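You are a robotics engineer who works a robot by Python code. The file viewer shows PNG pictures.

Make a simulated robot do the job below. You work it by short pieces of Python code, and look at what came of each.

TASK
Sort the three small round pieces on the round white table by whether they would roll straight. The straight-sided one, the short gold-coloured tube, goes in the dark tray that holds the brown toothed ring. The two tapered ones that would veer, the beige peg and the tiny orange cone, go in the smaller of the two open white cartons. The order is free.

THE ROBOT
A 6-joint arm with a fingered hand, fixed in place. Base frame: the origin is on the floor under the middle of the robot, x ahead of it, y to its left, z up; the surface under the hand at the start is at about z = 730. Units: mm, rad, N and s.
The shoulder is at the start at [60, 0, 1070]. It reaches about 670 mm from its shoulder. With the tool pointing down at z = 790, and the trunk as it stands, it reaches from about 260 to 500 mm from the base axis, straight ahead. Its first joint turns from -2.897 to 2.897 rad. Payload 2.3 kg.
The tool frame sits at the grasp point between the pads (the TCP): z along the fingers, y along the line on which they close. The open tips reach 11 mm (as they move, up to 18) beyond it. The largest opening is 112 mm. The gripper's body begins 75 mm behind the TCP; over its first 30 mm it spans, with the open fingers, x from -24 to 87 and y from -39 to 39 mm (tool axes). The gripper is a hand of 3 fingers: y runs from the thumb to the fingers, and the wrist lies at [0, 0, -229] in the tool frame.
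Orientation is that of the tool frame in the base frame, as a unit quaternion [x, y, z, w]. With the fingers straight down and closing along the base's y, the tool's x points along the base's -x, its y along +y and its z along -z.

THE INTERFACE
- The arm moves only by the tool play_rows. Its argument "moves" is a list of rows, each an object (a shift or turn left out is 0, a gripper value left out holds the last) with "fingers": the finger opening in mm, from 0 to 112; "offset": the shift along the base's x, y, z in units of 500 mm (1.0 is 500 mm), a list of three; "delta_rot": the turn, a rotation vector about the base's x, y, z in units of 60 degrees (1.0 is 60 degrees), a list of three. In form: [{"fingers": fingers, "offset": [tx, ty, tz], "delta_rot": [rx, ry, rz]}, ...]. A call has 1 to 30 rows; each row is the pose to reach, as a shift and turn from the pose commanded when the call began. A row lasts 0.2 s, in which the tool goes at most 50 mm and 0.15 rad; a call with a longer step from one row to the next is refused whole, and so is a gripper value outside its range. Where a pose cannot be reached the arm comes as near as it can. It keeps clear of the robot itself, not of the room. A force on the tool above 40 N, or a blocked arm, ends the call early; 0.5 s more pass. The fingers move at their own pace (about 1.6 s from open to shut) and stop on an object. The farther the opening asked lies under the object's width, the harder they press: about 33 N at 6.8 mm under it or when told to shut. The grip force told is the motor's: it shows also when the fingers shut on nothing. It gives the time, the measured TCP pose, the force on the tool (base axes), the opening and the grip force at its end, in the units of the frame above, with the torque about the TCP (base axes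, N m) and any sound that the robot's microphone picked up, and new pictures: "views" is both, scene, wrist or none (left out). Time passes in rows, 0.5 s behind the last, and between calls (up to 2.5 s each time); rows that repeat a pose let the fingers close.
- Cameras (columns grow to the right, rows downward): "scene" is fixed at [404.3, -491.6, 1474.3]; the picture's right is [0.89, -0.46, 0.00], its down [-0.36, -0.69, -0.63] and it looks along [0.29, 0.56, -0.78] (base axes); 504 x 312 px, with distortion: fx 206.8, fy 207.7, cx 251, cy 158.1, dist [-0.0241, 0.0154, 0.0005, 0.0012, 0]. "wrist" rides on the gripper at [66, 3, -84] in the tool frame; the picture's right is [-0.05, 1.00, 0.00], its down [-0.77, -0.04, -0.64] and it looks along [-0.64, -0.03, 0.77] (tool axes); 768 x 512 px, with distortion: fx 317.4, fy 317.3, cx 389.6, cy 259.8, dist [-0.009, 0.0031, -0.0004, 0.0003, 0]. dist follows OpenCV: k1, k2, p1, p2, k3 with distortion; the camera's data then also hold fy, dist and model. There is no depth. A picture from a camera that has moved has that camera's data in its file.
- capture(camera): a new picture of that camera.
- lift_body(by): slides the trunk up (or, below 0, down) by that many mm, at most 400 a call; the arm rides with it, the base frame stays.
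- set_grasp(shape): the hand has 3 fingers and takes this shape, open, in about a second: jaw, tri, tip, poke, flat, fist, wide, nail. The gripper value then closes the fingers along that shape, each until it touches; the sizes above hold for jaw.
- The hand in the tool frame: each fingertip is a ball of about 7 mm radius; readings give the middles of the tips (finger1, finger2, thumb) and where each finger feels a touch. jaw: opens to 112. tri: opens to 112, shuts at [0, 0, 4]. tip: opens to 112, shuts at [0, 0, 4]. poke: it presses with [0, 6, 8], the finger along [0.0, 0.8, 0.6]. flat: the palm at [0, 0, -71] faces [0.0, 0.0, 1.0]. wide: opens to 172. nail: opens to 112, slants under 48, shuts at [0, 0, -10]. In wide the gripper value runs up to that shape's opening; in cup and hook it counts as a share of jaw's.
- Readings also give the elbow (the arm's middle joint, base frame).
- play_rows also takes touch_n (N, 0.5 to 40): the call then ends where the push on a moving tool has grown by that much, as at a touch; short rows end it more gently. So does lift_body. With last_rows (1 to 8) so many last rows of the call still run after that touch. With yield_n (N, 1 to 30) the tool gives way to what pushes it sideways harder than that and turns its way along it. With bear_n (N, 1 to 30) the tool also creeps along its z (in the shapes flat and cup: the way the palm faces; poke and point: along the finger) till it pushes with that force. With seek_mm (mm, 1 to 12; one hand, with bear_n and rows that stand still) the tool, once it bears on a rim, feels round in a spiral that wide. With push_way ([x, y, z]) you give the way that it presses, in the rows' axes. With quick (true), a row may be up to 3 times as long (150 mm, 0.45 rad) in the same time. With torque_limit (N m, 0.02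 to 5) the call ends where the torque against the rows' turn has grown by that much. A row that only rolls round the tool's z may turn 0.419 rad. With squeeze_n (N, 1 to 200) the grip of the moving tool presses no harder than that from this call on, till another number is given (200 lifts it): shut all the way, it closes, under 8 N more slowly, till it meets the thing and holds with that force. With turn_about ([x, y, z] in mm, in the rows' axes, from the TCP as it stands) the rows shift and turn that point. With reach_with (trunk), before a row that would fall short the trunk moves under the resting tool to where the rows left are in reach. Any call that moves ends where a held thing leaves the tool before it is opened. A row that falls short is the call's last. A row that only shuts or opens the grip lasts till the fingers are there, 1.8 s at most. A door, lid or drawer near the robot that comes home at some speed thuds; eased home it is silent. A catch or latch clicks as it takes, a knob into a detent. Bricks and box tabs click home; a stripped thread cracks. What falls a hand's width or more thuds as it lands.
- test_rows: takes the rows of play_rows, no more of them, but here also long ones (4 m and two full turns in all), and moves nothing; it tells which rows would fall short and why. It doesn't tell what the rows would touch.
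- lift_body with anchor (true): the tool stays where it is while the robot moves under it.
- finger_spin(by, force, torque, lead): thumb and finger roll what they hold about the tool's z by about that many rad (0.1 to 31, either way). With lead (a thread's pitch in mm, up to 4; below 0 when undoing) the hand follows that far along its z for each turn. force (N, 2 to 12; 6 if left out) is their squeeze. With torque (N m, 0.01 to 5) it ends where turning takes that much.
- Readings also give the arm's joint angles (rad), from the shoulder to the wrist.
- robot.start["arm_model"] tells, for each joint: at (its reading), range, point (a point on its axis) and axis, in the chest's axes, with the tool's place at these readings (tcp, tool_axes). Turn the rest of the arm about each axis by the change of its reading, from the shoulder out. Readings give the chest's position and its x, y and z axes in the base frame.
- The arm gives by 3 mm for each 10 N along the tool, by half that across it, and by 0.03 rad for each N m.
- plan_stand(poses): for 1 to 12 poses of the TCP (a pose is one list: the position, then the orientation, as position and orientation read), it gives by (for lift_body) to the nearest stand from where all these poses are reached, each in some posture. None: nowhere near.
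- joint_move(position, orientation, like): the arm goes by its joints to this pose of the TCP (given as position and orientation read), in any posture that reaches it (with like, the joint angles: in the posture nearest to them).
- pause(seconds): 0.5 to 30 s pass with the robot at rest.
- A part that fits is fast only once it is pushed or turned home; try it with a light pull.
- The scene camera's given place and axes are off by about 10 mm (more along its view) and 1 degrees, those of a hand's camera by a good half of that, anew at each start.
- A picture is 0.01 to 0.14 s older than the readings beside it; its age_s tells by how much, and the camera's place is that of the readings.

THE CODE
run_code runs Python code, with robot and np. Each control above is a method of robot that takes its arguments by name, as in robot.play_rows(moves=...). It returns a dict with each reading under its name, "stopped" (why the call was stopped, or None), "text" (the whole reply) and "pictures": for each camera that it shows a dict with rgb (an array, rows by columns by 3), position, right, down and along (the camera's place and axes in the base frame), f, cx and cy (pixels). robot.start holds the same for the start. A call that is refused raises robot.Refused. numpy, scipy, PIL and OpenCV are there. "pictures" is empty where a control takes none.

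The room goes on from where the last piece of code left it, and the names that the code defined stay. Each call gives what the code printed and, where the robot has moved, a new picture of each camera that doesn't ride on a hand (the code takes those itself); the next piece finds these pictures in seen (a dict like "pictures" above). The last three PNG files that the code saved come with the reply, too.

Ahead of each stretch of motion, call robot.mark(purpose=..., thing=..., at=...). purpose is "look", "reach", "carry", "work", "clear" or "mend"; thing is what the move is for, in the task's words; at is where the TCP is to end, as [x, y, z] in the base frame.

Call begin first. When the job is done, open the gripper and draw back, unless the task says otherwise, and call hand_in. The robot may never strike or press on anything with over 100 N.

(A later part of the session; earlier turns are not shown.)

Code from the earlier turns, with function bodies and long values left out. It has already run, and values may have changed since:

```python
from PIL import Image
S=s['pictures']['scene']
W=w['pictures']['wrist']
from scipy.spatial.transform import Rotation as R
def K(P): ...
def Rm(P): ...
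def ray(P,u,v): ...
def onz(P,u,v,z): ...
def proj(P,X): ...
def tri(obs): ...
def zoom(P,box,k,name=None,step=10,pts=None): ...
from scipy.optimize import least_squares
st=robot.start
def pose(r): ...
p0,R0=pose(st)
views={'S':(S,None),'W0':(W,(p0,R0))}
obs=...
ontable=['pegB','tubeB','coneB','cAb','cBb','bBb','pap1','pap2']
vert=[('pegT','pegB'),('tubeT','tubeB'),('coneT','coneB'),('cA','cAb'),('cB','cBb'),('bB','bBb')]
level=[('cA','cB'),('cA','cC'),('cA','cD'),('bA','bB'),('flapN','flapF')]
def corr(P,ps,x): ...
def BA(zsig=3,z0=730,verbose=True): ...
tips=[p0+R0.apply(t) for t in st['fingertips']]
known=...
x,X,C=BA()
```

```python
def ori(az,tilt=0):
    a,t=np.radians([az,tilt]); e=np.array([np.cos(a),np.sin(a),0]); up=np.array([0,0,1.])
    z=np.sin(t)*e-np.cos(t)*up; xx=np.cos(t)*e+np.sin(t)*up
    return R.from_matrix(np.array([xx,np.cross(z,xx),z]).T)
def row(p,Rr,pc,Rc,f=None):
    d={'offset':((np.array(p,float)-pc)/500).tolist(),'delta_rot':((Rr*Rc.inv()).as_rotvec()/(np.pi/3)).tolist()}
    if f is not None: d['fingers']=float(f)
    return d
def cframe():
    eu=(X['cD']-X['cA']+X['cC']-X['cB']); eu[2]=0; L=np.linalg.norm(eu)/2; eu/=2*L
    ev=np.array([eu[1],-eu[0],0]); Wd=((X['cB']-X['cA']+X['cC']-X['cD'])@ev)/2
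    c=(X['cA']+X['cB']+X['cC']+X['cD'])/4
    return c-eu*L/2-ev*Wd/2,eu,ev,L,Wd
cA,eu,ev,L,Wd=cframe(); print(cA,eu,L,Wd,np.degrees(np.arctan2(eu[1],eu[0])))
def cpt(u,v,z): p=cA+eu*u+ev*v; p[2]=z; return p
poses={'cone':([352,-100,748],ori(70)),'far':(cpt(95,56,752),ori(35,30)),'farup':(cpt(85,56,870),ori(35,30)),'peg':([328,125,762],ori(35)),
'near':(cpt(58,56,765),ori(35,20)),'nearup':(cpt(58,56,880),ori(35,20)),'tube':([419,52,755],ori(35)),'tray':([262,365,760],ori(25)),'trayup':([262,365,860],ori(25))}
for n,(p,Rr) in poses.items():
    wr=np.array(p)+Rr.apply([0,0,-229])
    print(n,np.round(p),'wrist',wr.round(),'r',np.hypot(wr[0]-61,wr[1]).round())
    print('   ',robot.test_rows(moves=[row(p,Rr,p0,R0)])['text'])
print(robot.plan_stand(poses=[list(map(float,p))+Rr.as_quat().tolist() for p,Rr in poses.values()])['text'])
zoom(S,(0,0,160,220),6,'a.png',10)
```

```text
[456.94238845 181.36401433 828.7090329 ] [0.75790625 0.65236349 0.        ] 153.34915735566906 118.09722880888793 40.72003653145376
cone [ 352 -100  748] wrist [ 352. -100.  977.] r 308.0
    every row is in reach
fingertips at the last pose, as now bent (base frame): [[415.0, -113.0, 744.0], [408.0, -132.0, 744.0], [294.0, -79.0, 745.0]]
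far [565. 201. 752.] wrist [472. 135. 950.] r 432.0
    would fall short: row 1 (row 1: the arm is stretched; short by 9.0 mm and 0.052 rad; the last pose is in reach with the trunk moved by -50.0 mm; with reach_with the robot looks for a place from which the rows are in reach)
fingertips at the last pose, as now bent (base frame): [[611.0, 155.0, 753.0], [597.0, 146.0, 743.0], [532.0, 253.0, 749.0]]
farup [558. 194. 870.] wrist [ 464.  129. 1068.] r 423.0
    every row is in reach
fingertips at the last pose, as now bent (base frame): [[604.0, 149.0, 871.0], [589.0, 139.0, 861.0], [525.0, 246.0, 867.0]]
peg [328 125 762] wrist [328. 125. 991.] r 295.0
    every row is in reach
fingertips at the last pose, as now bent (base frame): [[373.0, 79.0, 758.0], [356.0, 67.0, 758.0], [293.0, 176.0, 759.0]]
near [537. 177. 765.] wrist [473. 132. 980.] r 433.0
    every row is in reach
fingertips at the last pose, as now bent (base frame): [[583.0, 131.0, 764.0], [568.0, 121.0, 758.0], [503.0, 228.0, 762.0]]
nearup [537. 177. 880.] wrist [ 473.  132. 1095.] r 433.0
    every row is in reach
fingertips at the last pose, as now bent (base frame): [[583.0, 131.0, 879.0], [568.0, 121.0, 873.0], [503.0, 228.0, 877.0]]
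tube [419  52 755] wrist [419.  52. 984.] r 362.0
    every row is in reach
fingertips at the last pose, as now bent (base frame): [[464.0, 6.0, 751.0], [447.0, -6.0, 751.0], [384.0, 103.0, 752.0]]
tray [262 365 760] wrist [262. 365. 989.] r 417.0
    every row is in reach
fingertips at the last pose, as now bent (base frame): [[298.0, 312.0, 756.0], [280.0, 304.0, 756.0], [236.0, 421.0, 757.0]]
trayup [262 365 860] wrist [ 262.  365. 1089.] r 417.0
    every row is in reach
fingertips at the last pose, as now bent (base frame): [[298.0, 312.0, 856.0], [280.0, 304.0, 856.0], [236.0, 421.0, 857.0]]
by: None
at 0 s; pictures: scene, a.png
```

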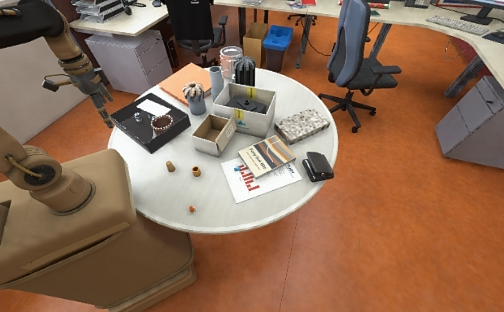

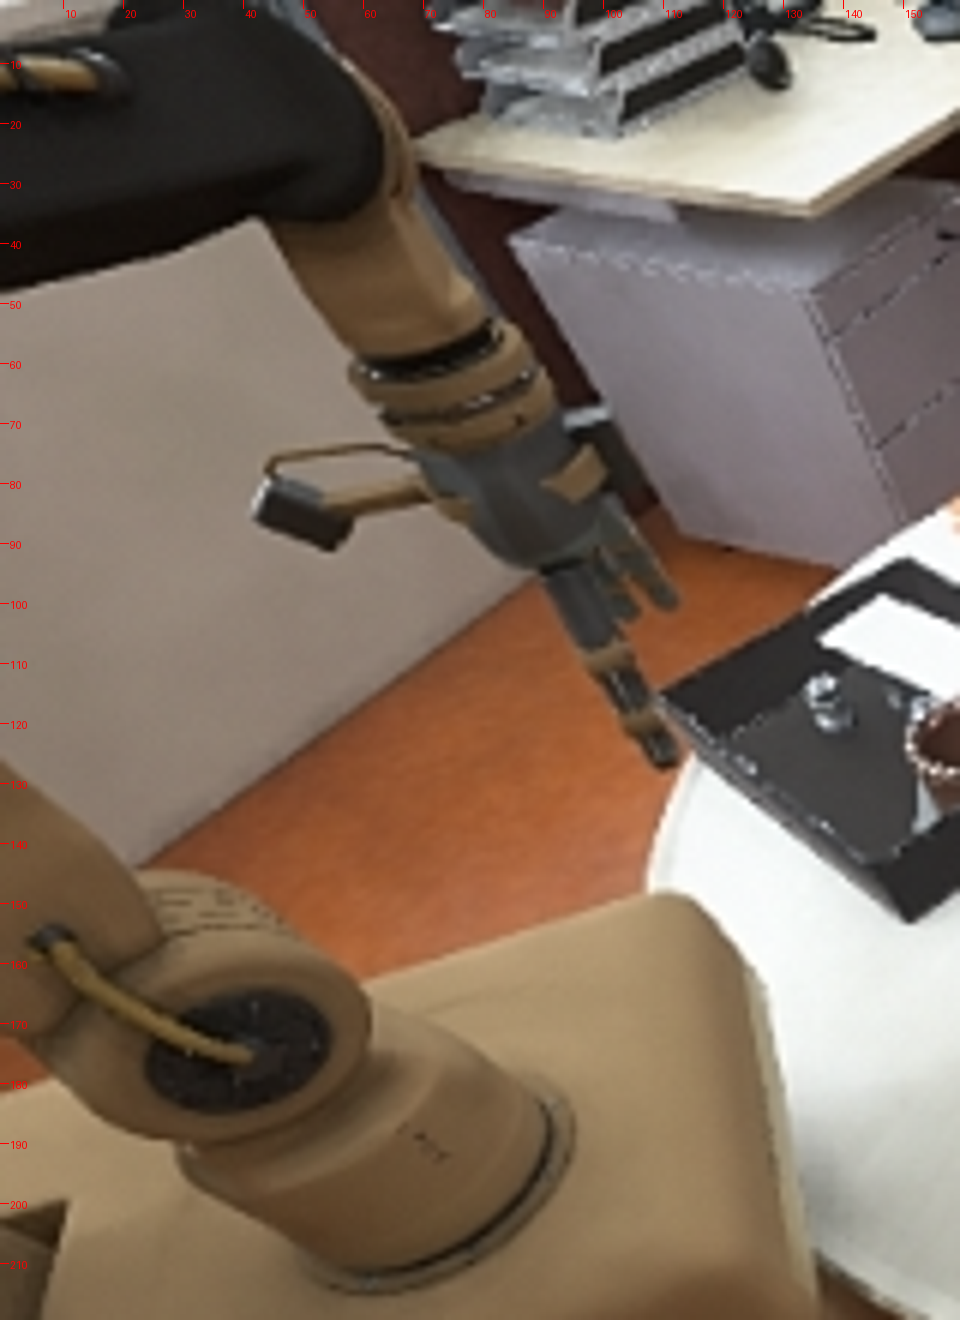

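```python
# table rim
ptsS=[(107.5,145),(150,219),(190,231.5),(220,233),(270,224),(315,196),(338,145),(325,107),(290,79)]
T=np.array([onz(C['S'],*uv,730) for uv in ptsS]); 
c=least_squares(lambda c:np.hypot(T[:,0]-c[0],T[:,1]-c[1])-c[2],[600,250,500]); print('table',c.x.round(),c.fun.round())
for uv in [(109,149),(128,190),(135,214)]: print('trunk top',[onz(C['S'],*uv,z).round() for z in (930,950)])
print('trunk edge in wrist',[onz(C['W0'],*uv,930).round() for uv in [(125,17),(300,8),(440,1)]])
for u,v,az,t in [(95,56,35,33),(95,56,35,35),(90,54,33,31),(88,52,33,30),(85,52,30,28),(85,52,30,30),(55,56,33,20),(52,60,33,20)]:
    z=752 if u>70 else 765
    p=cpt(u,v,z);Rr=ori(az,t);wr=p+Rr.apply([0,0,-229])
    print(u,v,az,t,p.round(),np.linalg.norm(wr-[61,0,1070]).round(),robot.test_rows(moves=[row(p,Rr,p0,R0)])['text'].split('\n')[0][:130])
zoom(S,(0,130,220,312),5,'a.png',10)
```

```text
table [649. 287. 571.] [ 4. -2. -3. -3.  2.  4.  2. -2. -2.]
trunk top [array([175., 140., 930.]), array([183., 116., 950.])]
trunk top [array([213., -59., 930.]), array([220., -75., 950.])]
trunk top [array([ 221., -147.,  930.]), array([ 227., -159.,  950.])]
trunk edge in wrist [array([183., -46., 930.]), array([183.,  64., 930.]), array([183., 150., 930.])]
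95 56 35 33 [565. 201. 752.] 441.0 every row is in reach
95 56 35 35 [565. 201. 752.] 436.0 every row is in reach
90 54 33 31 [560. 199. 752.] 440.0 every row is in reach
88 52 33 30 [558. 199. 752.] 440.0 every row is in reach
85 52 30 28 [555. 197. 752.] 442.0 every row is in reach
85 52 30 30 [555. 197. 752.] 436.0 every row is in reach
55 56 33 20 [535. 175. 765.] 439.0 every row is in reach
52 60 33 20 [535. 170. 765.] 437.0 every row is in reach
at 0 s; pictures: scene, a.png
```

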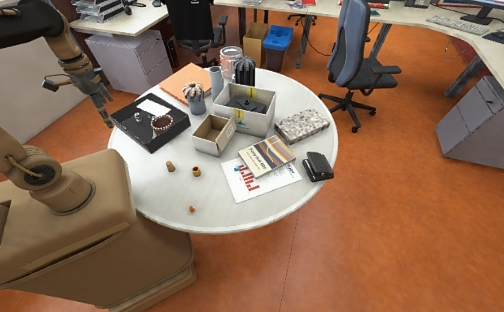

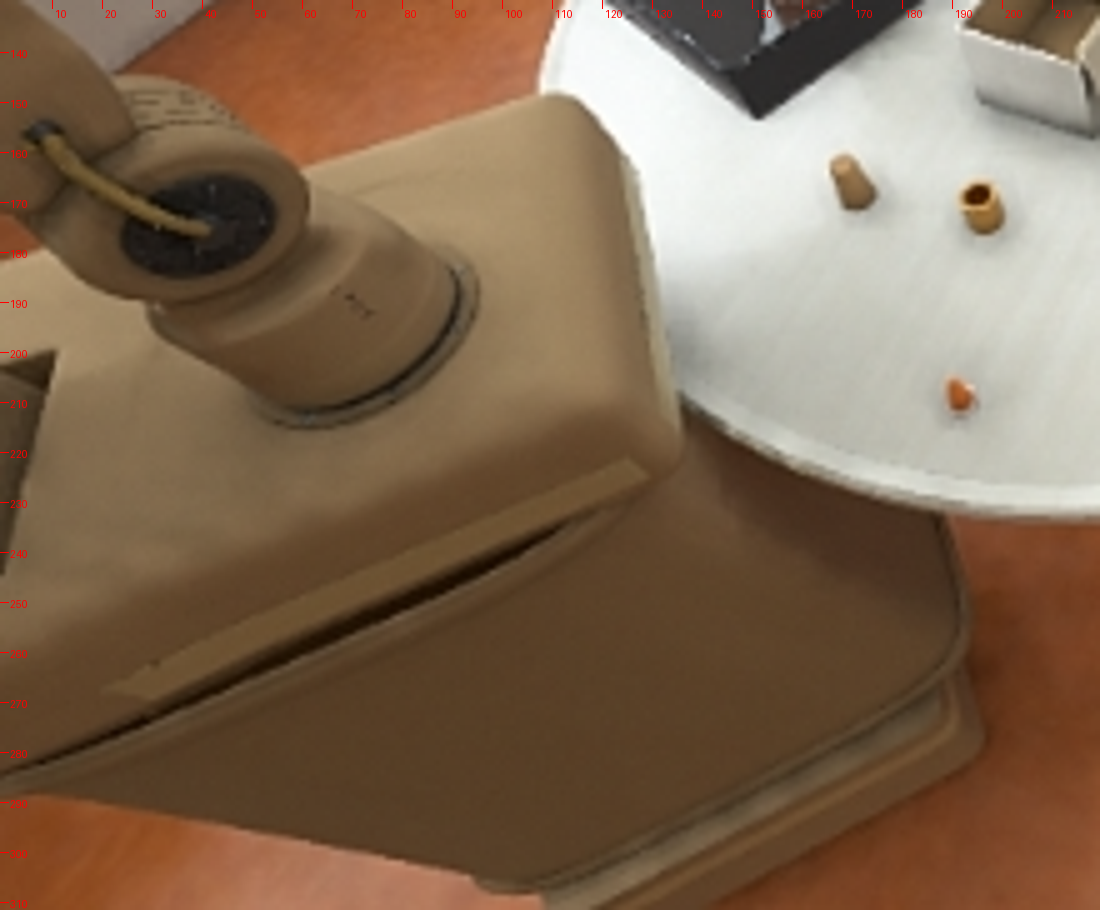

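```python
from scipy.interpolate import PchipInterpolator, CubicSpline
cmd={'p':p0.copy(),'R':R0,'az':180.,'t':0.,'f':112.}
def mkpath(wps,v=36,w=.125,nmin=3,f=None,fspan=(0,.8)):
    # wps: (x,y,z,az,tilt), passed smoothly, eased at both ends
    Q=np.array([list(cmd['p'])+[cmd['az'],cmd['t']]]+[list(q) for q in wps],float)
    seg=lambda Q:np.maximum(np.linalg.norm(np.diff(Q[:,:3],axis=0),axis=1)/v,np.radians(np.linalg.norm(np.diff(Q[:,3:],axis=0),axis=1))/w)
    s=np.r_[0,np.cumsum(seg(Q)+1e-6)]
    D=PchipInterpolator(s,Q)(np.linspace(0,s[-1],400))
    sd=np.r_[0,np.cumsum(seg(D)+1e-9)]
    n=max(nmin,int(np.ceil(sd[-1]+2.5)))
    k=np.arange(n)+.5; vel=np.minimum(1,np.minimum(k,n-k)/2.5); ss=np.cumsum(vel)/vel.sum()*sd[-1]
    P=np.array([np.interp(ss,sd,D[:,j]) for j in range(5)]).T
    rows=[]
    for i,q in enumerate(P):
        ff=None
        if f is not None:
            a=np.clip(((i+1)/n-fspan[0])/(fspan[1]-fspan[0]),0,1); ff=cmd['f']+(f-cmd['f'])*a
        rows.append(row(q[:3],ori(q[3],q[4]),cmd['p'],cmd['R'],ff))
    return rows,P
def show(r):
    print(r['text'])
def go(wps,f=None,fspan=(0,.8),v=36,w=.125,nmin=3,test=False,**kw):
    global last
    rows,P=mkpath(wps,v,w,nmin,f,fspan)
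    t=robot.test_rows(moves=rows)['text'].split('\n')[0]
    if test or not t.startswith('every row'):
        print(len(rows),t); print(P.round(0)); return None
    r=robot.play_rows(moves=rows,**kw); last=r
    q=P[-1]
    if r['stopped'] is None: cmd.update(p=q[:3].copy(),R=ori(q[3],q[4]),az=q[3],t=q[4])
    else:
        pp,RR=pose(r); i=np.argmin(np.linalg.norm(P[:,:3]-pp,axis=1)); cmd.update(p=pp,R=RR,az=P[i,3],t=P[i,4])
    if f is not None: cmd['f']=f
    show(r); return r
def snap(name):
    c=robot.capture(camera='wrist'); P=c['pictures']['wrist']; views[name]=(P,pose(last)); return P
robot.mark(purpose='reach',thing='tiny orange cone',at=[352,-100,748])
r=go([(340,-70,930,95,0),(352,-100,825,70,0)],f=44)
W1=snap('W1'); C1=corr(*views['W1'],x)
tips=[pose(r)[0]+pose(r)[1].apply(t) for t in r['fingertips']]
zoom(W1,(0,0,768,512),2,'a.png',50,pts=proj(C1,[X['coneT'],X['coneB']]+tips))
```

```text
time: 4.0
position: [353.1, -101.5, 824.2]
orientation: [0.819, 0.573, 0.0, 0.001]
wrist_force: [0.4, -0.2, 0.4]
ft_torque: [0.0, 0.01, -0.01]
opening: 44.2
gripper_force: 0.0
shape: jaw
fingertips: [[10.6, 29.1, 4.1], [-9.9, 28.1, 4.2], [0.7, -30.5, 3.7]]
joint angles: [0.337, 0.74, 0.0, 1.861, -0.161, 0.63, -0.15]
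elbow: [224.9, -57.1, 1218.1]
joints allow a turn about the tool's z of: [3.142, -2.793]
trunk travel left (down, up): [-425.0, 165.0]
chest position: [-0.3, -0.2, 1068.5]
chest axes: [[1.0, 0.0, 0.0003], [0.0, 1.0, -0.0008], [-0.0003, 0.0008, 1.0]]
at 4 s; pictures: scene, a.png
```

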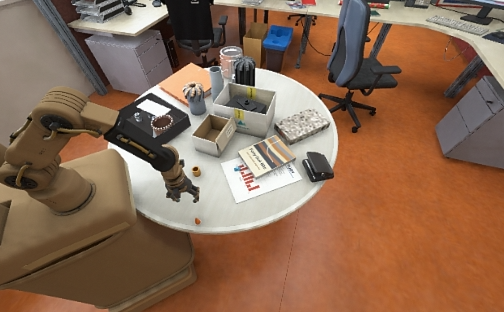

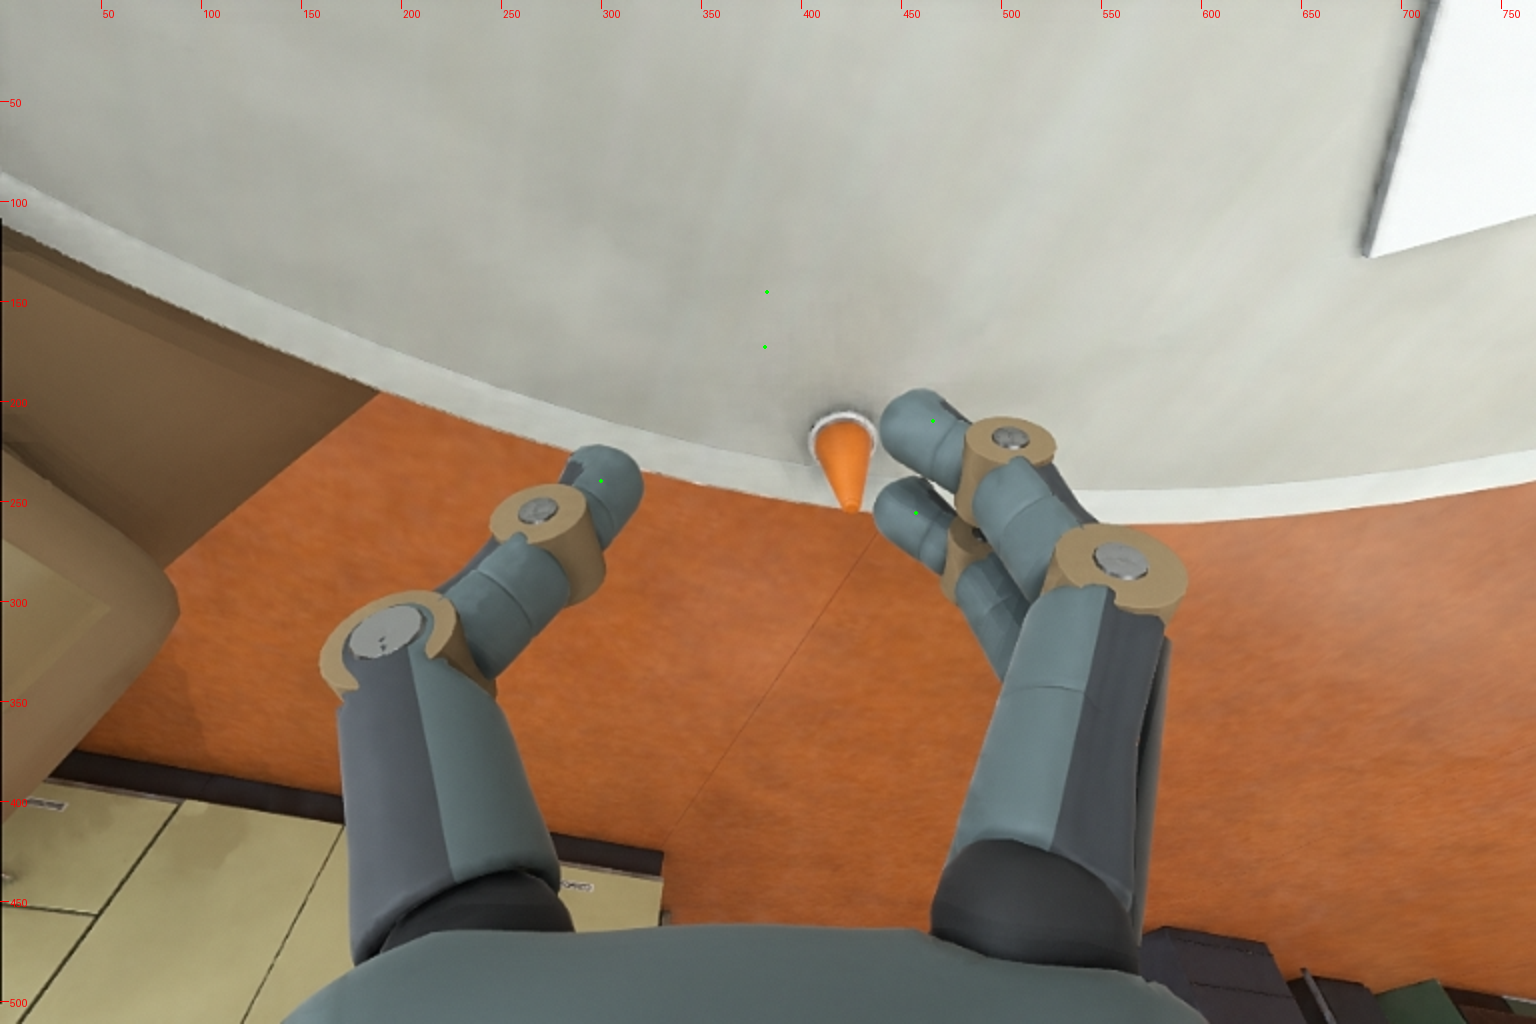

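```python
s1=robot.capture(camera='scene'); S1=s1['pictures']['scene']; print(s1['text'])
W1b=robot.capture(camera='wrist')['pictures']['wrist']
a=zoom(S,(140,130,260,245),6,step=10); b=zoom(S1,(140,130,260,245),6,step=10)
im=Image.new('RGB',(a.width*2,a.height)); im.paste(a,(0,0)); im.paste(b,(a.width,0)); im.save('a.png')
d=np.abs(S['rgb'].astype(int)-S1['rgb']).max(2); Image.fromarray(np.clip(d*3,0,255).astype('uint8')).resize((1512,936)).save('b.png')
a=zoom(W1,(395,190,465,270),10,step=5); b=zoom(W1b,(395,190,465,270),10,step=5)
im=Image.new('RGB',(a.width*2,a.height)); im.paste(a,(0,0)); im.paste(b,(a.width,0)); im.save('c.png')
print(onz(C1,420.5,219,731),proj(C1,X['pap2']))
```

```text
taken
[ 356.0292154  -156.61767354  731.        ] [[687.43037078 119.7984778 ]]
at 4 s; pictures: a.png, b.png, c.png
```

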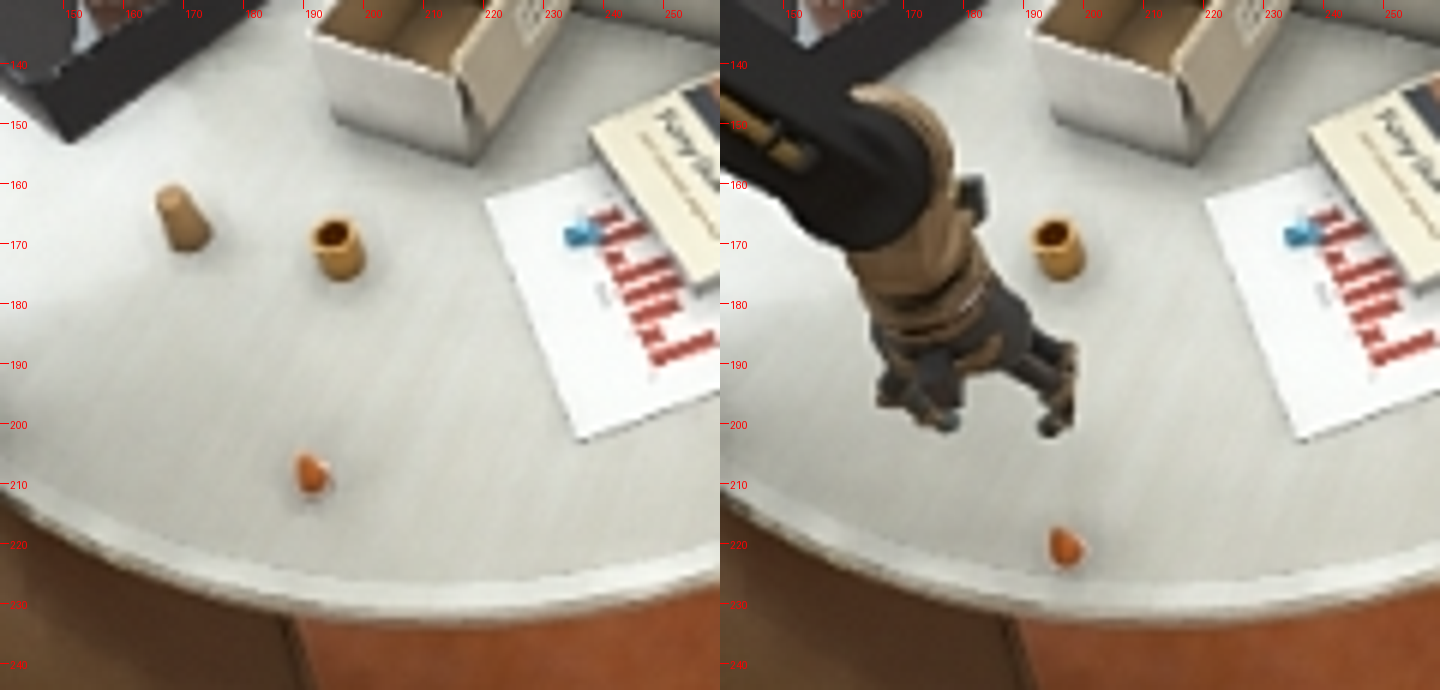

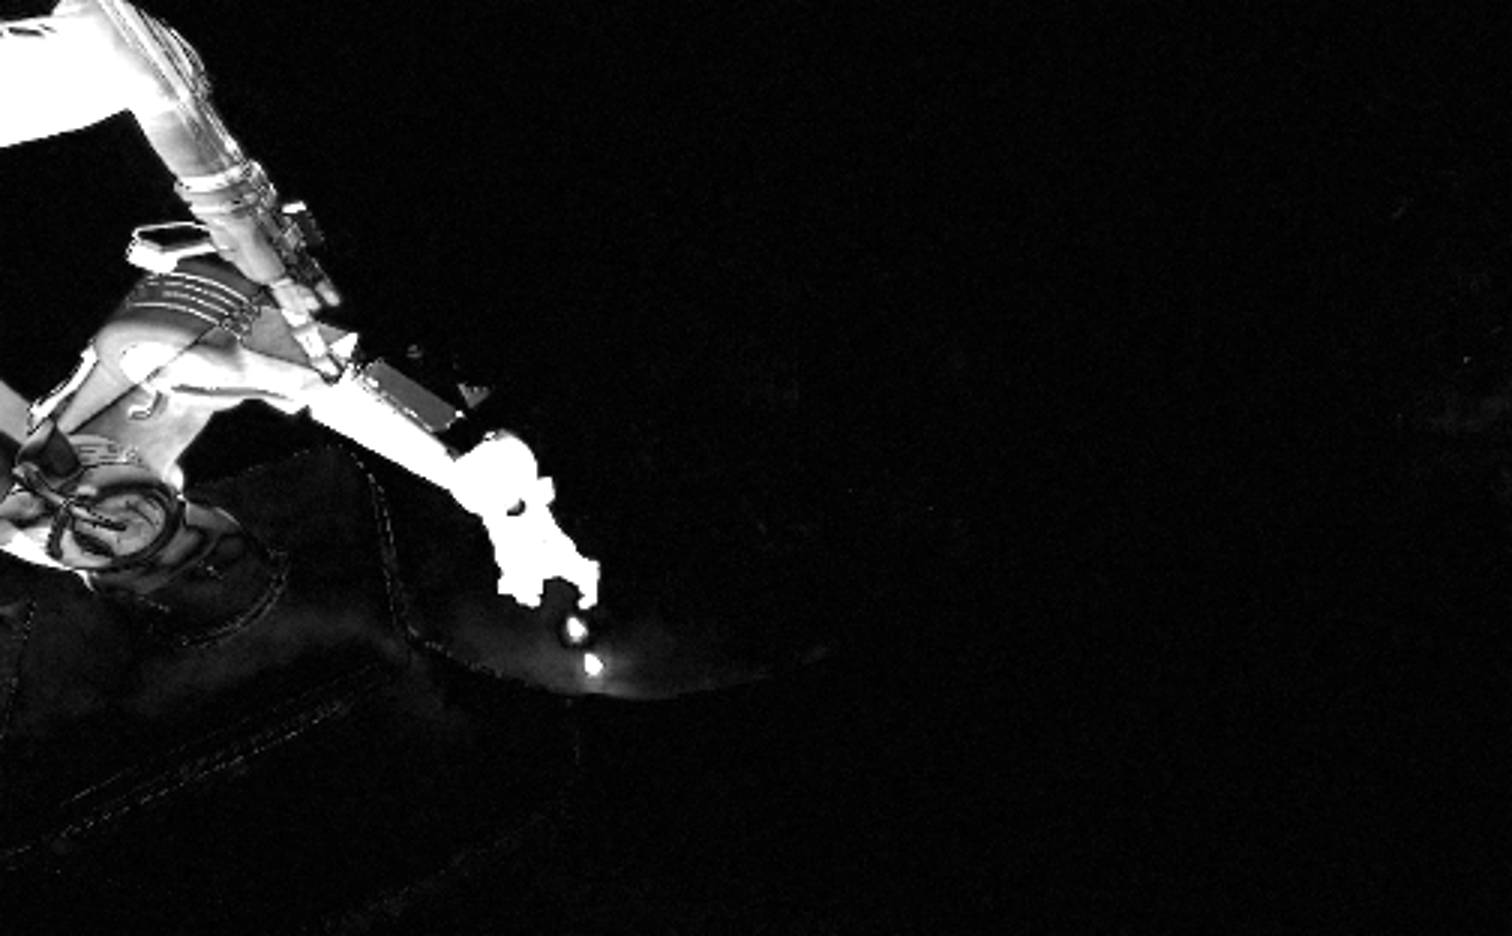

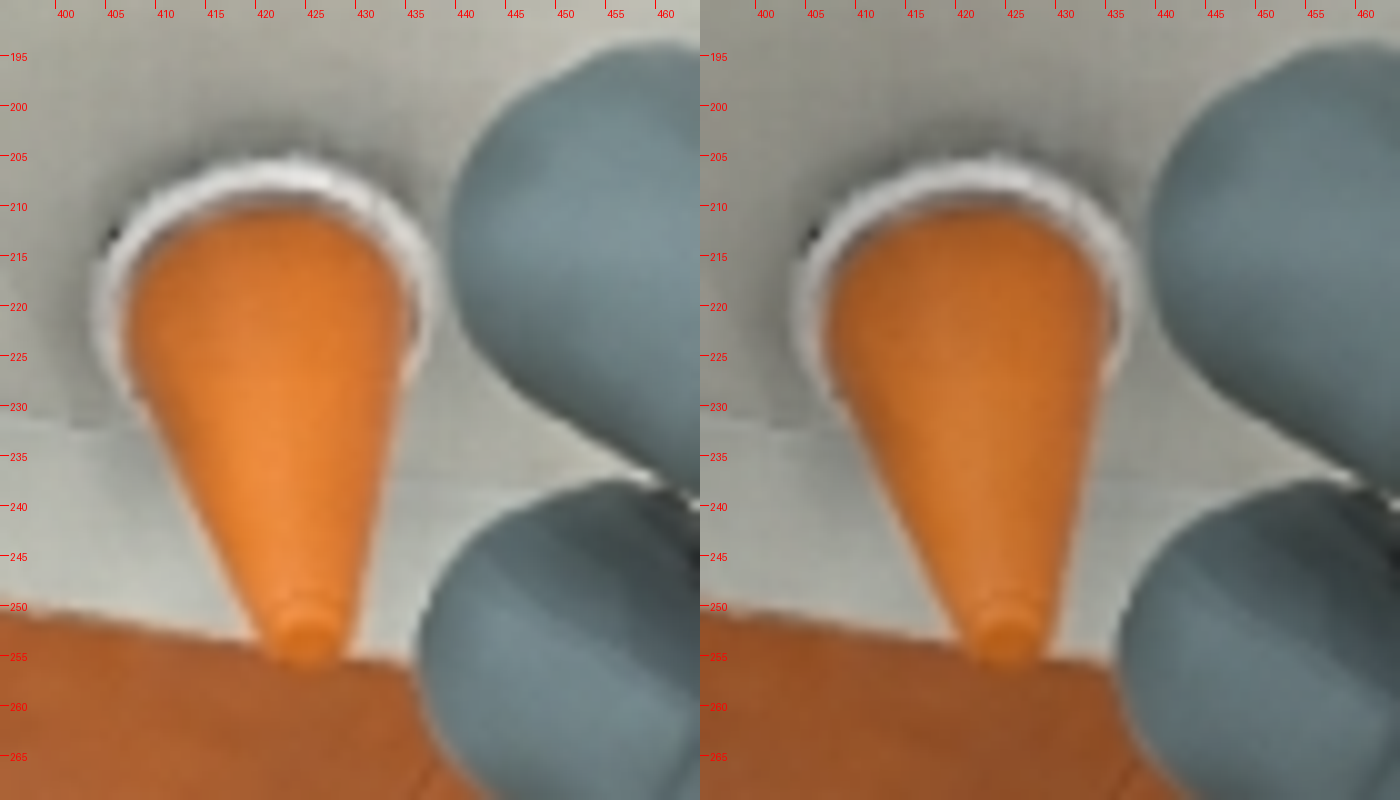

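```python
zoom(S1,(170,185,215,235),20,'a.png',5,pts=proj(C['S'],tips))
zoom(W1,(660,100,720,150),14,'b.png',5)
obs['cone2T']={'S':(195.6,218.3),'W1':(425.2,253.3)}
obs['cone2B']={'S':(197.6,221.6),'W1':(420.7,219.5)}
obs['pap2']['W1']=(683.5,128)
ontable.append('cone2B'); vert.append(('cone2T','cone2B'))
x,X,C=BA()
def tool_on(P,ps,u,v,xx):
    o=ps[1].inv().apply(P['position']-ps[0]); d=ps[1].inv().apply(ray(P,u,v)); return o+d*(xx-o[0])/d[0]
for n,uv,xx in [('f1 pip',(560,280),20),('f1 pip out',(593,285),20),('f1 dip',(505,218),18),('th pip',(192,314),10),('th pip out',(160,328),10),('th dip',(268,255),8),('f1tip',(459,213),10),('thtip',(301,241),0.7)]:
    print(n,tool_on(C['W1'],views['W1'][1],*uv,xx).round(1))
for n,uv,xx in [('f1 pip',(579,286),20),('f1 pip out',(614,290),20),('th pip',(190,316),10),('th pip out',(158,330),10)]:
    print('open',n,tool_on(C['W0'],views['W0'][1],*uv,xx).round(1))
print(proj(C['W1'],tips))
```

```text
cost 10.256292580983487 S [-3.4 -4.7 -4.3] [-0.92  0.61 -0.02] W [ 5.3  1.9 -7.3] [-0.07 -0.78 -0.18] z 730.3 2.7
pegT [326.8 122.6 777.8] sd [2.1 2.2 4.2] {'S': [-0.0, -0.1], 'W0': [0.1, -0.2]}
tubeT [418.3  49.7 765.7] sd [2.5 2.4 3.9] {'S': [-0.1, 0.1], 'W0': [0.1, 0.1]}
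coneT [ 350.7 -103.1  767.2] sd [2.1 2.5 3.8] {'S': [0.1, -0.1], 'W0': [-0.0, -0.1]}
pegB [326.7 122.8 730.5] sd [2.  2.2 2.9] {'S': [0.3, 0.6], 'W0': [0.2, 0.1]}
tubeB [418.3  49.7 730.4] sd [2.5 2.4 2.9] {'S': [0.1, 0.4], 'W0': [0.2, 0.1]}
coneB [ 350.8 -103.1  730.6] sd [2.1 2.6 2.9] {'S': [0.3, 0.2], 'W0': [0.2, -0.4]}
cA [455.9 179.5 828.5] sd [3.  2.8 3. ] {'S': [-0.5, 0.1], 'W0': [0.3, -0.3]}
cB [533.7  89.  828.6] sd [3.3 3.  3. ] {'S': [-0.1, 0.1], 'W0': [-0.5, -0.0]}
cC [650.2 190.3 828.5] sd [6.1 4.2 3.2] {'W0': [0.0, -0.0]}
cD [572.6 278.2 828.4] sd [4.5 4.2 3.1] {'S': [-0.2, -0.1], 'W0': [-0.1, 0.2]}
cAb [455.4 179.8 730.2] sd [3.  2.8 2.9] {'S': [0.5, -0.1], 'W0': [-0.4, 0.5]}
cBb [533.6  88.7 730.3] sd [3.3 3.1 2.9] {'S': [0.2, 0.1], 'W0': [1.0, 0.1]}
flapN [534.6  84.8 850.3] sd [3.5 3.1 3.2] {'S': [0.0, 0.5], 'W0': [0.3, 0.1]}
flapF [650.7 186.7 850.1] sd [4.8 4.2 3.3] {'S': [-0.1, -0.7], 'W0': [-0.4, -0.2]}
bA [602.2 276.2 878.3] sd [4.4 4.2 3.1] {'S': [-0.2, -0.1], 'W0': [-0.1, 0.2]}
bB [778.6  96.1 878.4] sd [5.7 4.4 3. ] {'S': [0.5, 0.2], 'W0': [-0.0, -0.1]}
bBb [778.8  95.9 730.4] sd [5.7 4.4 2.9] {'S': [-0.2, 0.1], 'W0': [0.4, -0.1]}
trb [265.4 249.9 733.3] sd [2.6 3.3 6.3] {'S': [-0.1, 0.1], 'W0': [0.0, 0.1]}
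trT [263.  251.8 805.2] sd [2.5 3.5 6.4] {'S': [0.3, -0.7], 'W0': [-0.2, -0.3]}
ring [358.7 368.9 793.9] sd [3.8 5.2 6.1] {'S': [0.1, -0.2], 'W0': [-0.1, -0.1]}
pap1 [531.1  53.  730.2] sd [3.7 3.1 2.9] {'S': [-0.4, 0.1], 'W0': [-0.0, 0.6]}
pap2 [ 512.5 -155.4  730. ] sd [3.3 3.  2.9] {'S': [-0.4, -0.1], 'W0': [-0.8, 0.3], 'W1': [0.0, -0.1]}
cone2T [ 354.3 -156.9  766.5] sd [2.4 2.6 3.1] {'S': [-0.0, -0.3], 'W1': [-0.0, -0.1]}
cone2B [ 354.4 -156.5  730.2] sd [2.3 2.5 2.9] {'S': [0.1, 0.1], 'W1': [-0.0, 0.2]}
f1 pip [ 20.   39.2 -40.6]
f1 pip out [ 20.   45.5 -42.4]
f1 dip [ 18.   35.4 -12.2]
th pip [ 10.  -48.9 -38.7]
th pip out [ 10.  -54.9 -42.9]
th dip [  8.  -37.5 -13.3]
f1tip [10.  25.5  4.1]
thtip [  0.7 -32.2   3.5]
open f1 pip [ 20.  45. -40.]
open f1 pip out [ 20.   52.  -41.5]
open th pip [ 10.  -49.9 -36.7]
open th pip out [ 10. -56. -41.]
[[469.71405865 211.1390653 ]
 [460.79578026 256.4315788 ]
 [305.52667699 240.60688729]]
at 4 s; pictures: a.png, b.png
```

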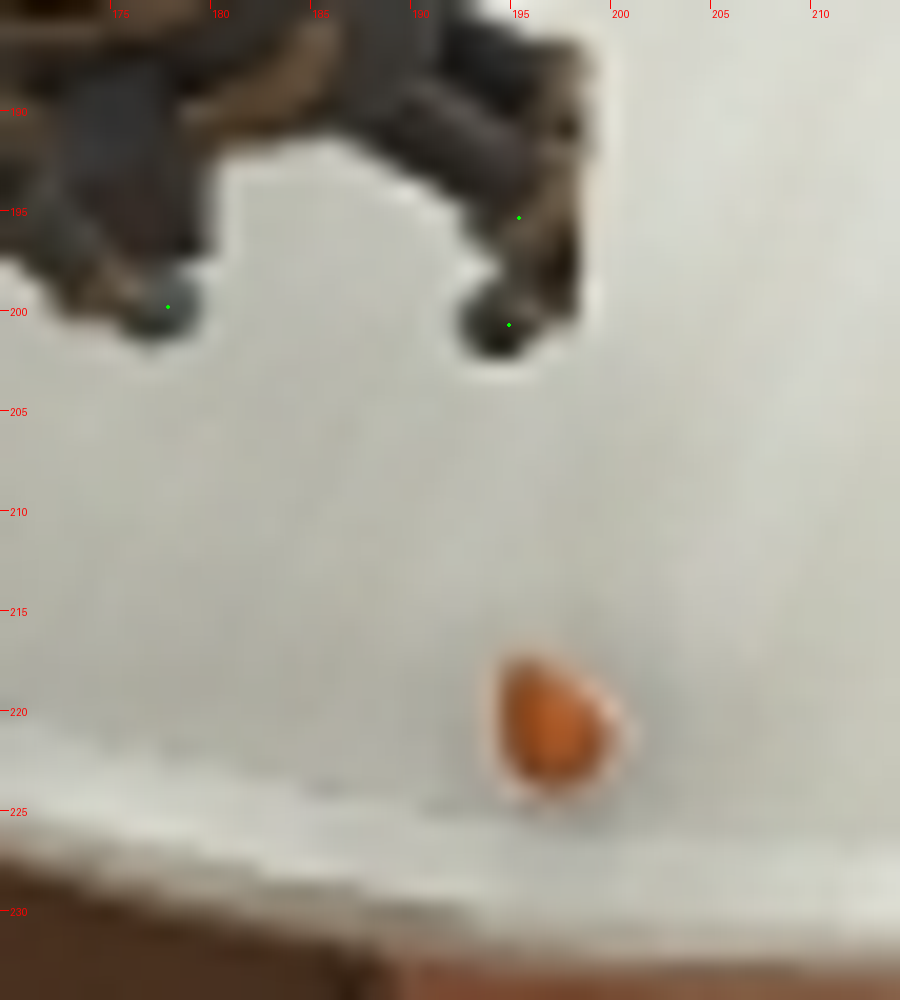

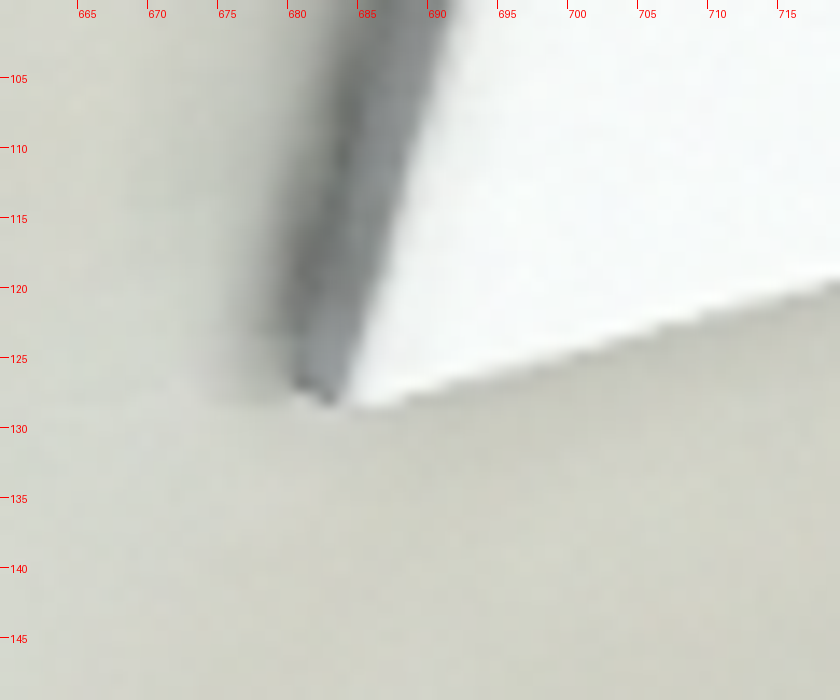

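```python
ontable=[n for n in ontable if not n.startswith('pap')]; level.append(('pap1','pap2'))
known+=[('W1',tips[0],np.array((460,214.)),2.5),('W1',tips[1],np.array((454.5,256.)),2.5),('W1',tips[2],np.array((301.5,241.)),2.5),
        ('S',tips[2],np.array((177.4,199.8)),.7),('S',tips[1],np.array((194.5,200.6)),.7)]
x,X,C=BA(verbose=False); print(x[:13].round(3)); 
for n in('cone2B','cone2T','pap2','pegB','tubeB'): print(n,X[n].round(1))
c=(X['cone2B']+X['cone2T'])/2
g=np.array([c[0],c[1],x[12]+18])-ori(62).apply([0,1.0,0])
print(g)
robot.mark(purpose='reach',thing='tiny orange cone',at=g.round().tolist())
r=go([(g[0],g[1]+3,790,63,0),(g[0],g[1],g[2],62,0)],f=40,v=20)
W2=snap('W2'); C2=corr(*views['W2'],x)
tips=[pose(r)[0]+pose(r)[1].apply(t) for t in r['fingertips']]
zoom(W2,(250,150,530,350),5,'a.png',10,pts=proj(C2,[X['cone2T'],X['cone2B']]+tips))
```

```text
[-1.92400e+00 -6.04400e+00 -3.10800e+00 -1.50000e-02  8.00000e-03
  3.00000e-03  7.01800e+00  4.39700e+00 -8.30400e+00  2.00000e-03
 -1.80000e-02 -5.00000e-03  7.31166e+02]
cone2B [ 356.7 -156.8  731.1]
cone2T [ 356.7 -157.1  767.3]
pap2 [ 515.9 -155.8  729.2]
pegB [327.4 124.2 731.3]
tubeB [419.6  51.  731.2]
[ 355.81459803 -156.44322378  749.16625001]
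time: 6.0
position: [355.5, -157.0, 749.2]
orientation: [0.857, 0.515, 0.0, 0.001]
wrist_force: [0.6, 0.1, -0.4]
ft_torque: [0.01, -0.03, -0.04]
opening: 40.1
gripper_force: 0.2
shape: jaw
fingertips: [[10.5, 27.0, 4.1], [-9.1, 27.0, 3.6], [0.4, -28.1, 3.4]]
joint angles: [0.487, 1.068, 0.0, 1.614, -0.138, 0.531, -0.131]
elbow: [249.7, -100.9, 1150.9]
joints allow a turn about the tool's z of: [3.142, -2.793]
trunk travel left (down, up): [-425.0, 165.0]
chest position: [-0.2, -0.5, 1068.5]
chest axes: [[1.0, 0.0, 0.0002], [0.0, 1.0, -0.0006], [-0.0002, 0.0006, 1.0]]
at 6 s; pictures: scene, a.png
```

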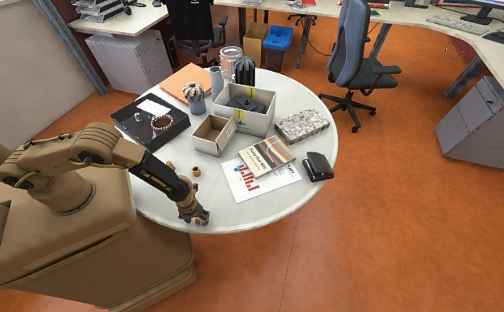

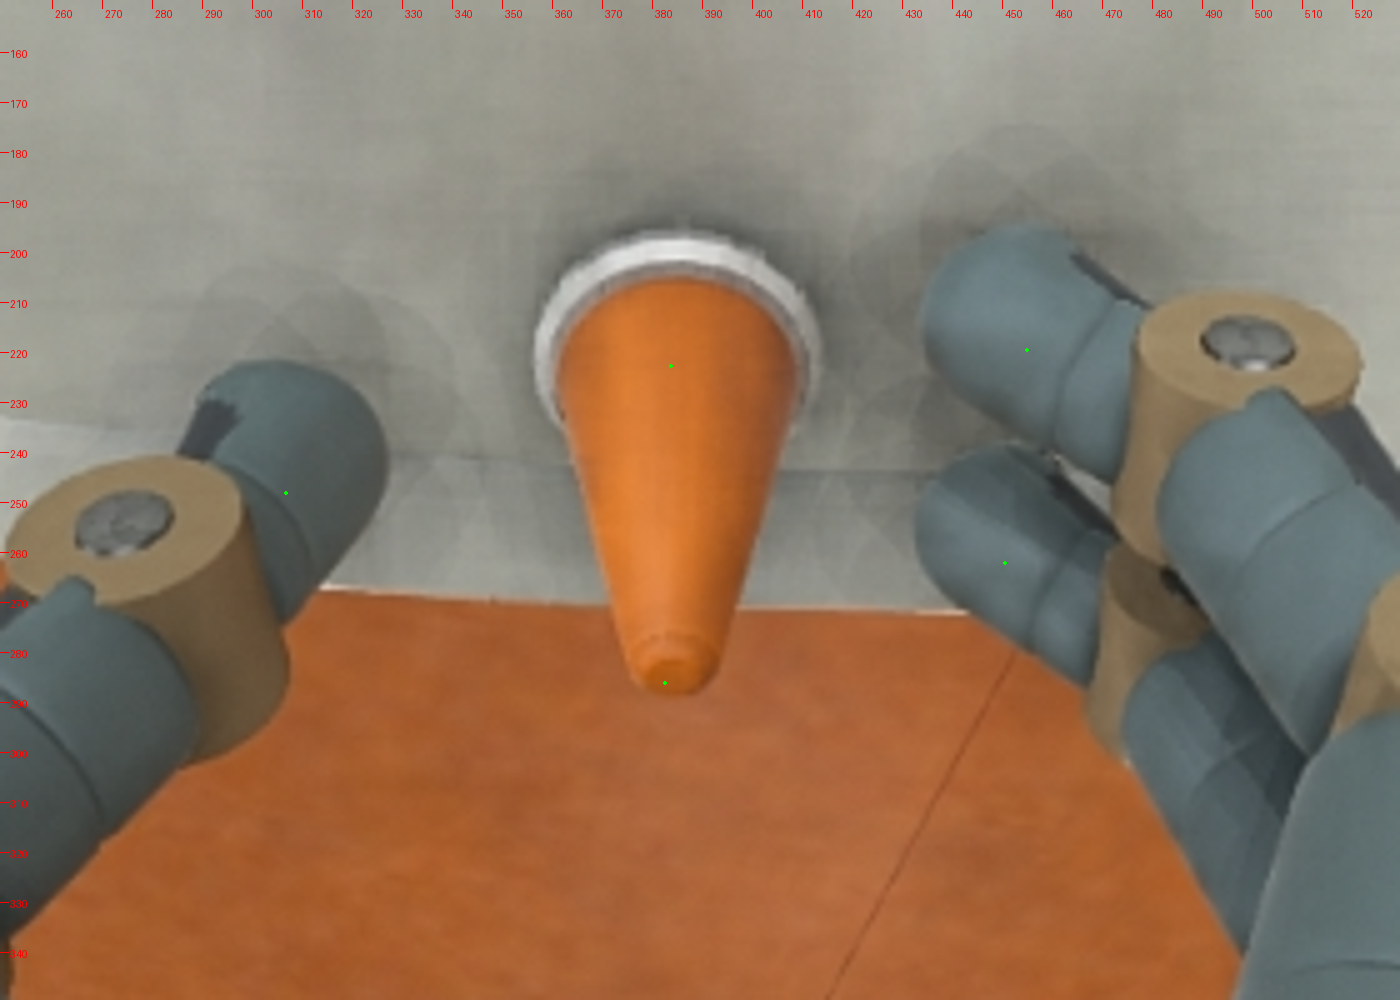

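```python
obs['cone2T']['W2']=(384.3,284.5); obs['cone2B']['W2']=(385,221.5)
known+=[('W2',tips[0],np.array((454.5,215.)),2.5),('W2',tips[1],np.array((451,256.5)),2.5),('W2',tips[2],np.array((307,241.5)),2.5)]
x,X,C=BA(); 
pp,RR=views['W2'][1]
for n in('cone2B','cone2T'): print(n,RR.inv().apply(X[n]-pp).round(1))
print(proj(C['W2'],tips))
print('rim dia',np.linalg.norm(onz(C['W2'],356.5,221,x[12]+1)-onz(C['W2'],413.5,221,x[12]+1)),'cone dia',np.linalg.norm(onz(C['W2'],361,226,x[12]+3)-onz(C['W2'],409,226,x[12]+3)))
```

```text
cost 14.636738519846995 S [-1.5 -7.  -2.5] [-0.84  0.46  0.2 ] W [ 6.3  4.3 -9.6] [ 0.14 -0.86 -0.38] z 730.8 1.8
pegT [327.6 124.  777.2] sd [1.6 1.4 3.5] {'S': [-0.1, -0.1], 'W0': [0.0, -0.2]}
tubeT [419.9  50.8 765.5] sd [1.8 1.7 3.2] {'S': [-0.1, 0.1], 'W0': [0.1, 0.0]}
coneT [ 352.6 -103.3  767.3] sd [1.4 1.7 2.8] {'S': [0.0, -0.1], 'W0': [0.0, -0.0]}
pegB [327.4 124.1 730.9] sd [1.6 1.5 2. ] {'S': [0.1, 0.5], 'W0': [0.2, 0.3]}
tubeB [419.8  50.8 730.9] sd [1.8 1.7 2. ] {'S': [-0.0, 0.3], 'W0': [0.2, 0.2]}
coneB [ 352.6 -103.3  731. ] sd [1.4 1.8 2. ] {'S': [0.2, 0.2], 'W0': [0.2, -0.2]}
cA [456.9 181.7 828.9] sd [2.4 1.8 2.3] {'S': [-0.6, 0.0], 'W0': [0.2, -0.3]}
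cB [535.8  90.9 828.9] sd [2.3 2.2 2.3] {'S': [-0.1, 0.1], 'W0': [-0.7, -0.1]}
cC [652.7 193.5 828.9] sd [5.  2.9 2.5] {'W0': [-0.0, -0.0]}
cD [573.9 281.6 828.7] sd [3.7 2.7 2.4] {'S': [-0.3, -0.1], 'W0': [-0.1, 0.3]}
cAb [456.4 181.9 730.7] sd [2.4 1.8 2. ] {'S': [0.3, -0.1], 'W0': [-0.3, 0.6]}
cBb [535.6  90.5 730.8] sd [2.3 2.3 2. ] {'S': [0.1, 0.0], 'W0': [1.0, 0.2]}
flapN [536.7  86.9 850.8] sd [2.6 2.2 2.6] {'S': [0.0, 0.3], 'W0': [0.2, 0.1]}
flapF [653.  189.9 850.7] sd [3.7 3.  2.6] {'S': [-0.1, -0.8], 'W0': [-0.4, -0.2]}
bA [603.4 279.7 879.1] sd [3.8 2.8 2.5] {'S': [-0.2, -0.1], 'W0': [-0.1, 0.2]}
bB [782.1  99.1 879.3] sd [3.9 3.1 2.5] {'S': [0.6, 0.1], 'W0': [-0.1, -0.3]}
bBb [782.2  98.9 730.9] sd [3.9 3.1 2. ] {'S': [-0.2, 0.1], 'W0': [0.5, -0.1]}
trb [265.3 252.  731.8] sd [2.2 2.6 5.9] {'S': [-0.1, 0.2], 'W0': [0.1, 0.1]}
trT [262.9 254.3 803.8] sd [2.1 2.7 6. ] {'S': [0.3, -0.6], 'W0': [-0.2, -0.3]}
ring [358.7 372.2 793. ] sd [3.4 4.2 5.7] {'S': [0.1, -0.2], 'W0': [-0.1, -0.1]}
pap1 [533.8  54.6 729.2] sd [2.9 2.4 2.6] {'S': [-0.2, 0.2], 'W0': [0.1, 0.4]}
pap2 [ 516.4 -156.3  729.3] sd [1.9 2.  2.6] {'S': [-0.0, 0.2], 'W0': [-0.8, 0.3], 'W1': [-0.1, -0.3]}
cone2T [ 356.6 -158.1  767.2] sd [0.8 1.2 1.6] {'S': [-0.0, -0.2], 'W1': [0.3, -0.2], 'W2': [-0.2, 0.1]}
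cone2B [ 356.6 -157.7  730.7] sd [0.7 1.2 1.8] {'S': [0.1, 0.3], 'W1': [0.3, -0.0], 'W2': [-0.1, 0.1]}
cone2B [-0.1  1.3 18.5]
cone2T [ -0.5   1.5 -18. ]
[[454.78959474 216.81882786]
 [450.37912982 259.53194714]
 [307.19298373 245.12162741]]
rim dia 23.400187773596446 cone dia 19.582931401195296
at 6 s; pictures: none, as the robot has not moved
```

```python
def grip(f,sq=None,d=(0,0,0),fmid=None):
    global last
    p=cmd['p']+np.array(d,float)
    rows=[]
    if fmid is not None: rows.append(row(p,cmd['R'],cmd['p'],cmd['R'],fmid))
    rows.append(row(p,cmd['R'],cmd['p'],cmd['R'],f))
    kw={} if sq is None else {'squeeze_n':sq}
    r=robot.play_rows(moves=rows,**kw); last=r; cmd.update(p=p,f=f); show(r); return r
r=grip(0,sq=8,d=(0.3,0,-2),fmid=30)
W3=snap('W3'); zoom(W3,(150,150,630,400),3,'a.png',20)
```

```text
time: 8.0
position: [356.1, -156.7, 747.5]
orientation: [0.857, 0.515, 0.0, 0.002]
wrist_force: [0.2, 0.6, 0.6]
ft_torque: [0.02, 0.01, -0.01]
opening: 7.7
gripper_force: 5.9
shape: jaw
fingertips: [[9.7, 10.1, 3.8], [-9.1, 11.8, 4.2], [-0.1, -10.8, 2.8]]
touch: [[5.3, 8.6, 6.6], [-7.0, 7.8, 5.6], [0.1, -4.6, 3.8]]
joint angles: [0.485, 1.075, 0.0, 1.609, -0.138, 0.527, -0.129]
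elbow: [250.9, -99.5, 1151.6]
joints allow a turn about the tool's z of: [3.142, -2.793]
trunk travel left (down, up): [-425.0, 165.0]
chest position: [-0.4, -0.4, 1068.5]
chest axes: [[1.0, 0.0, 0.0003], [0.0, 1.0, -0.0007], [-0.0003, 0.0007, 1.0]]
at 8 s; pictures: scene, a.png
```

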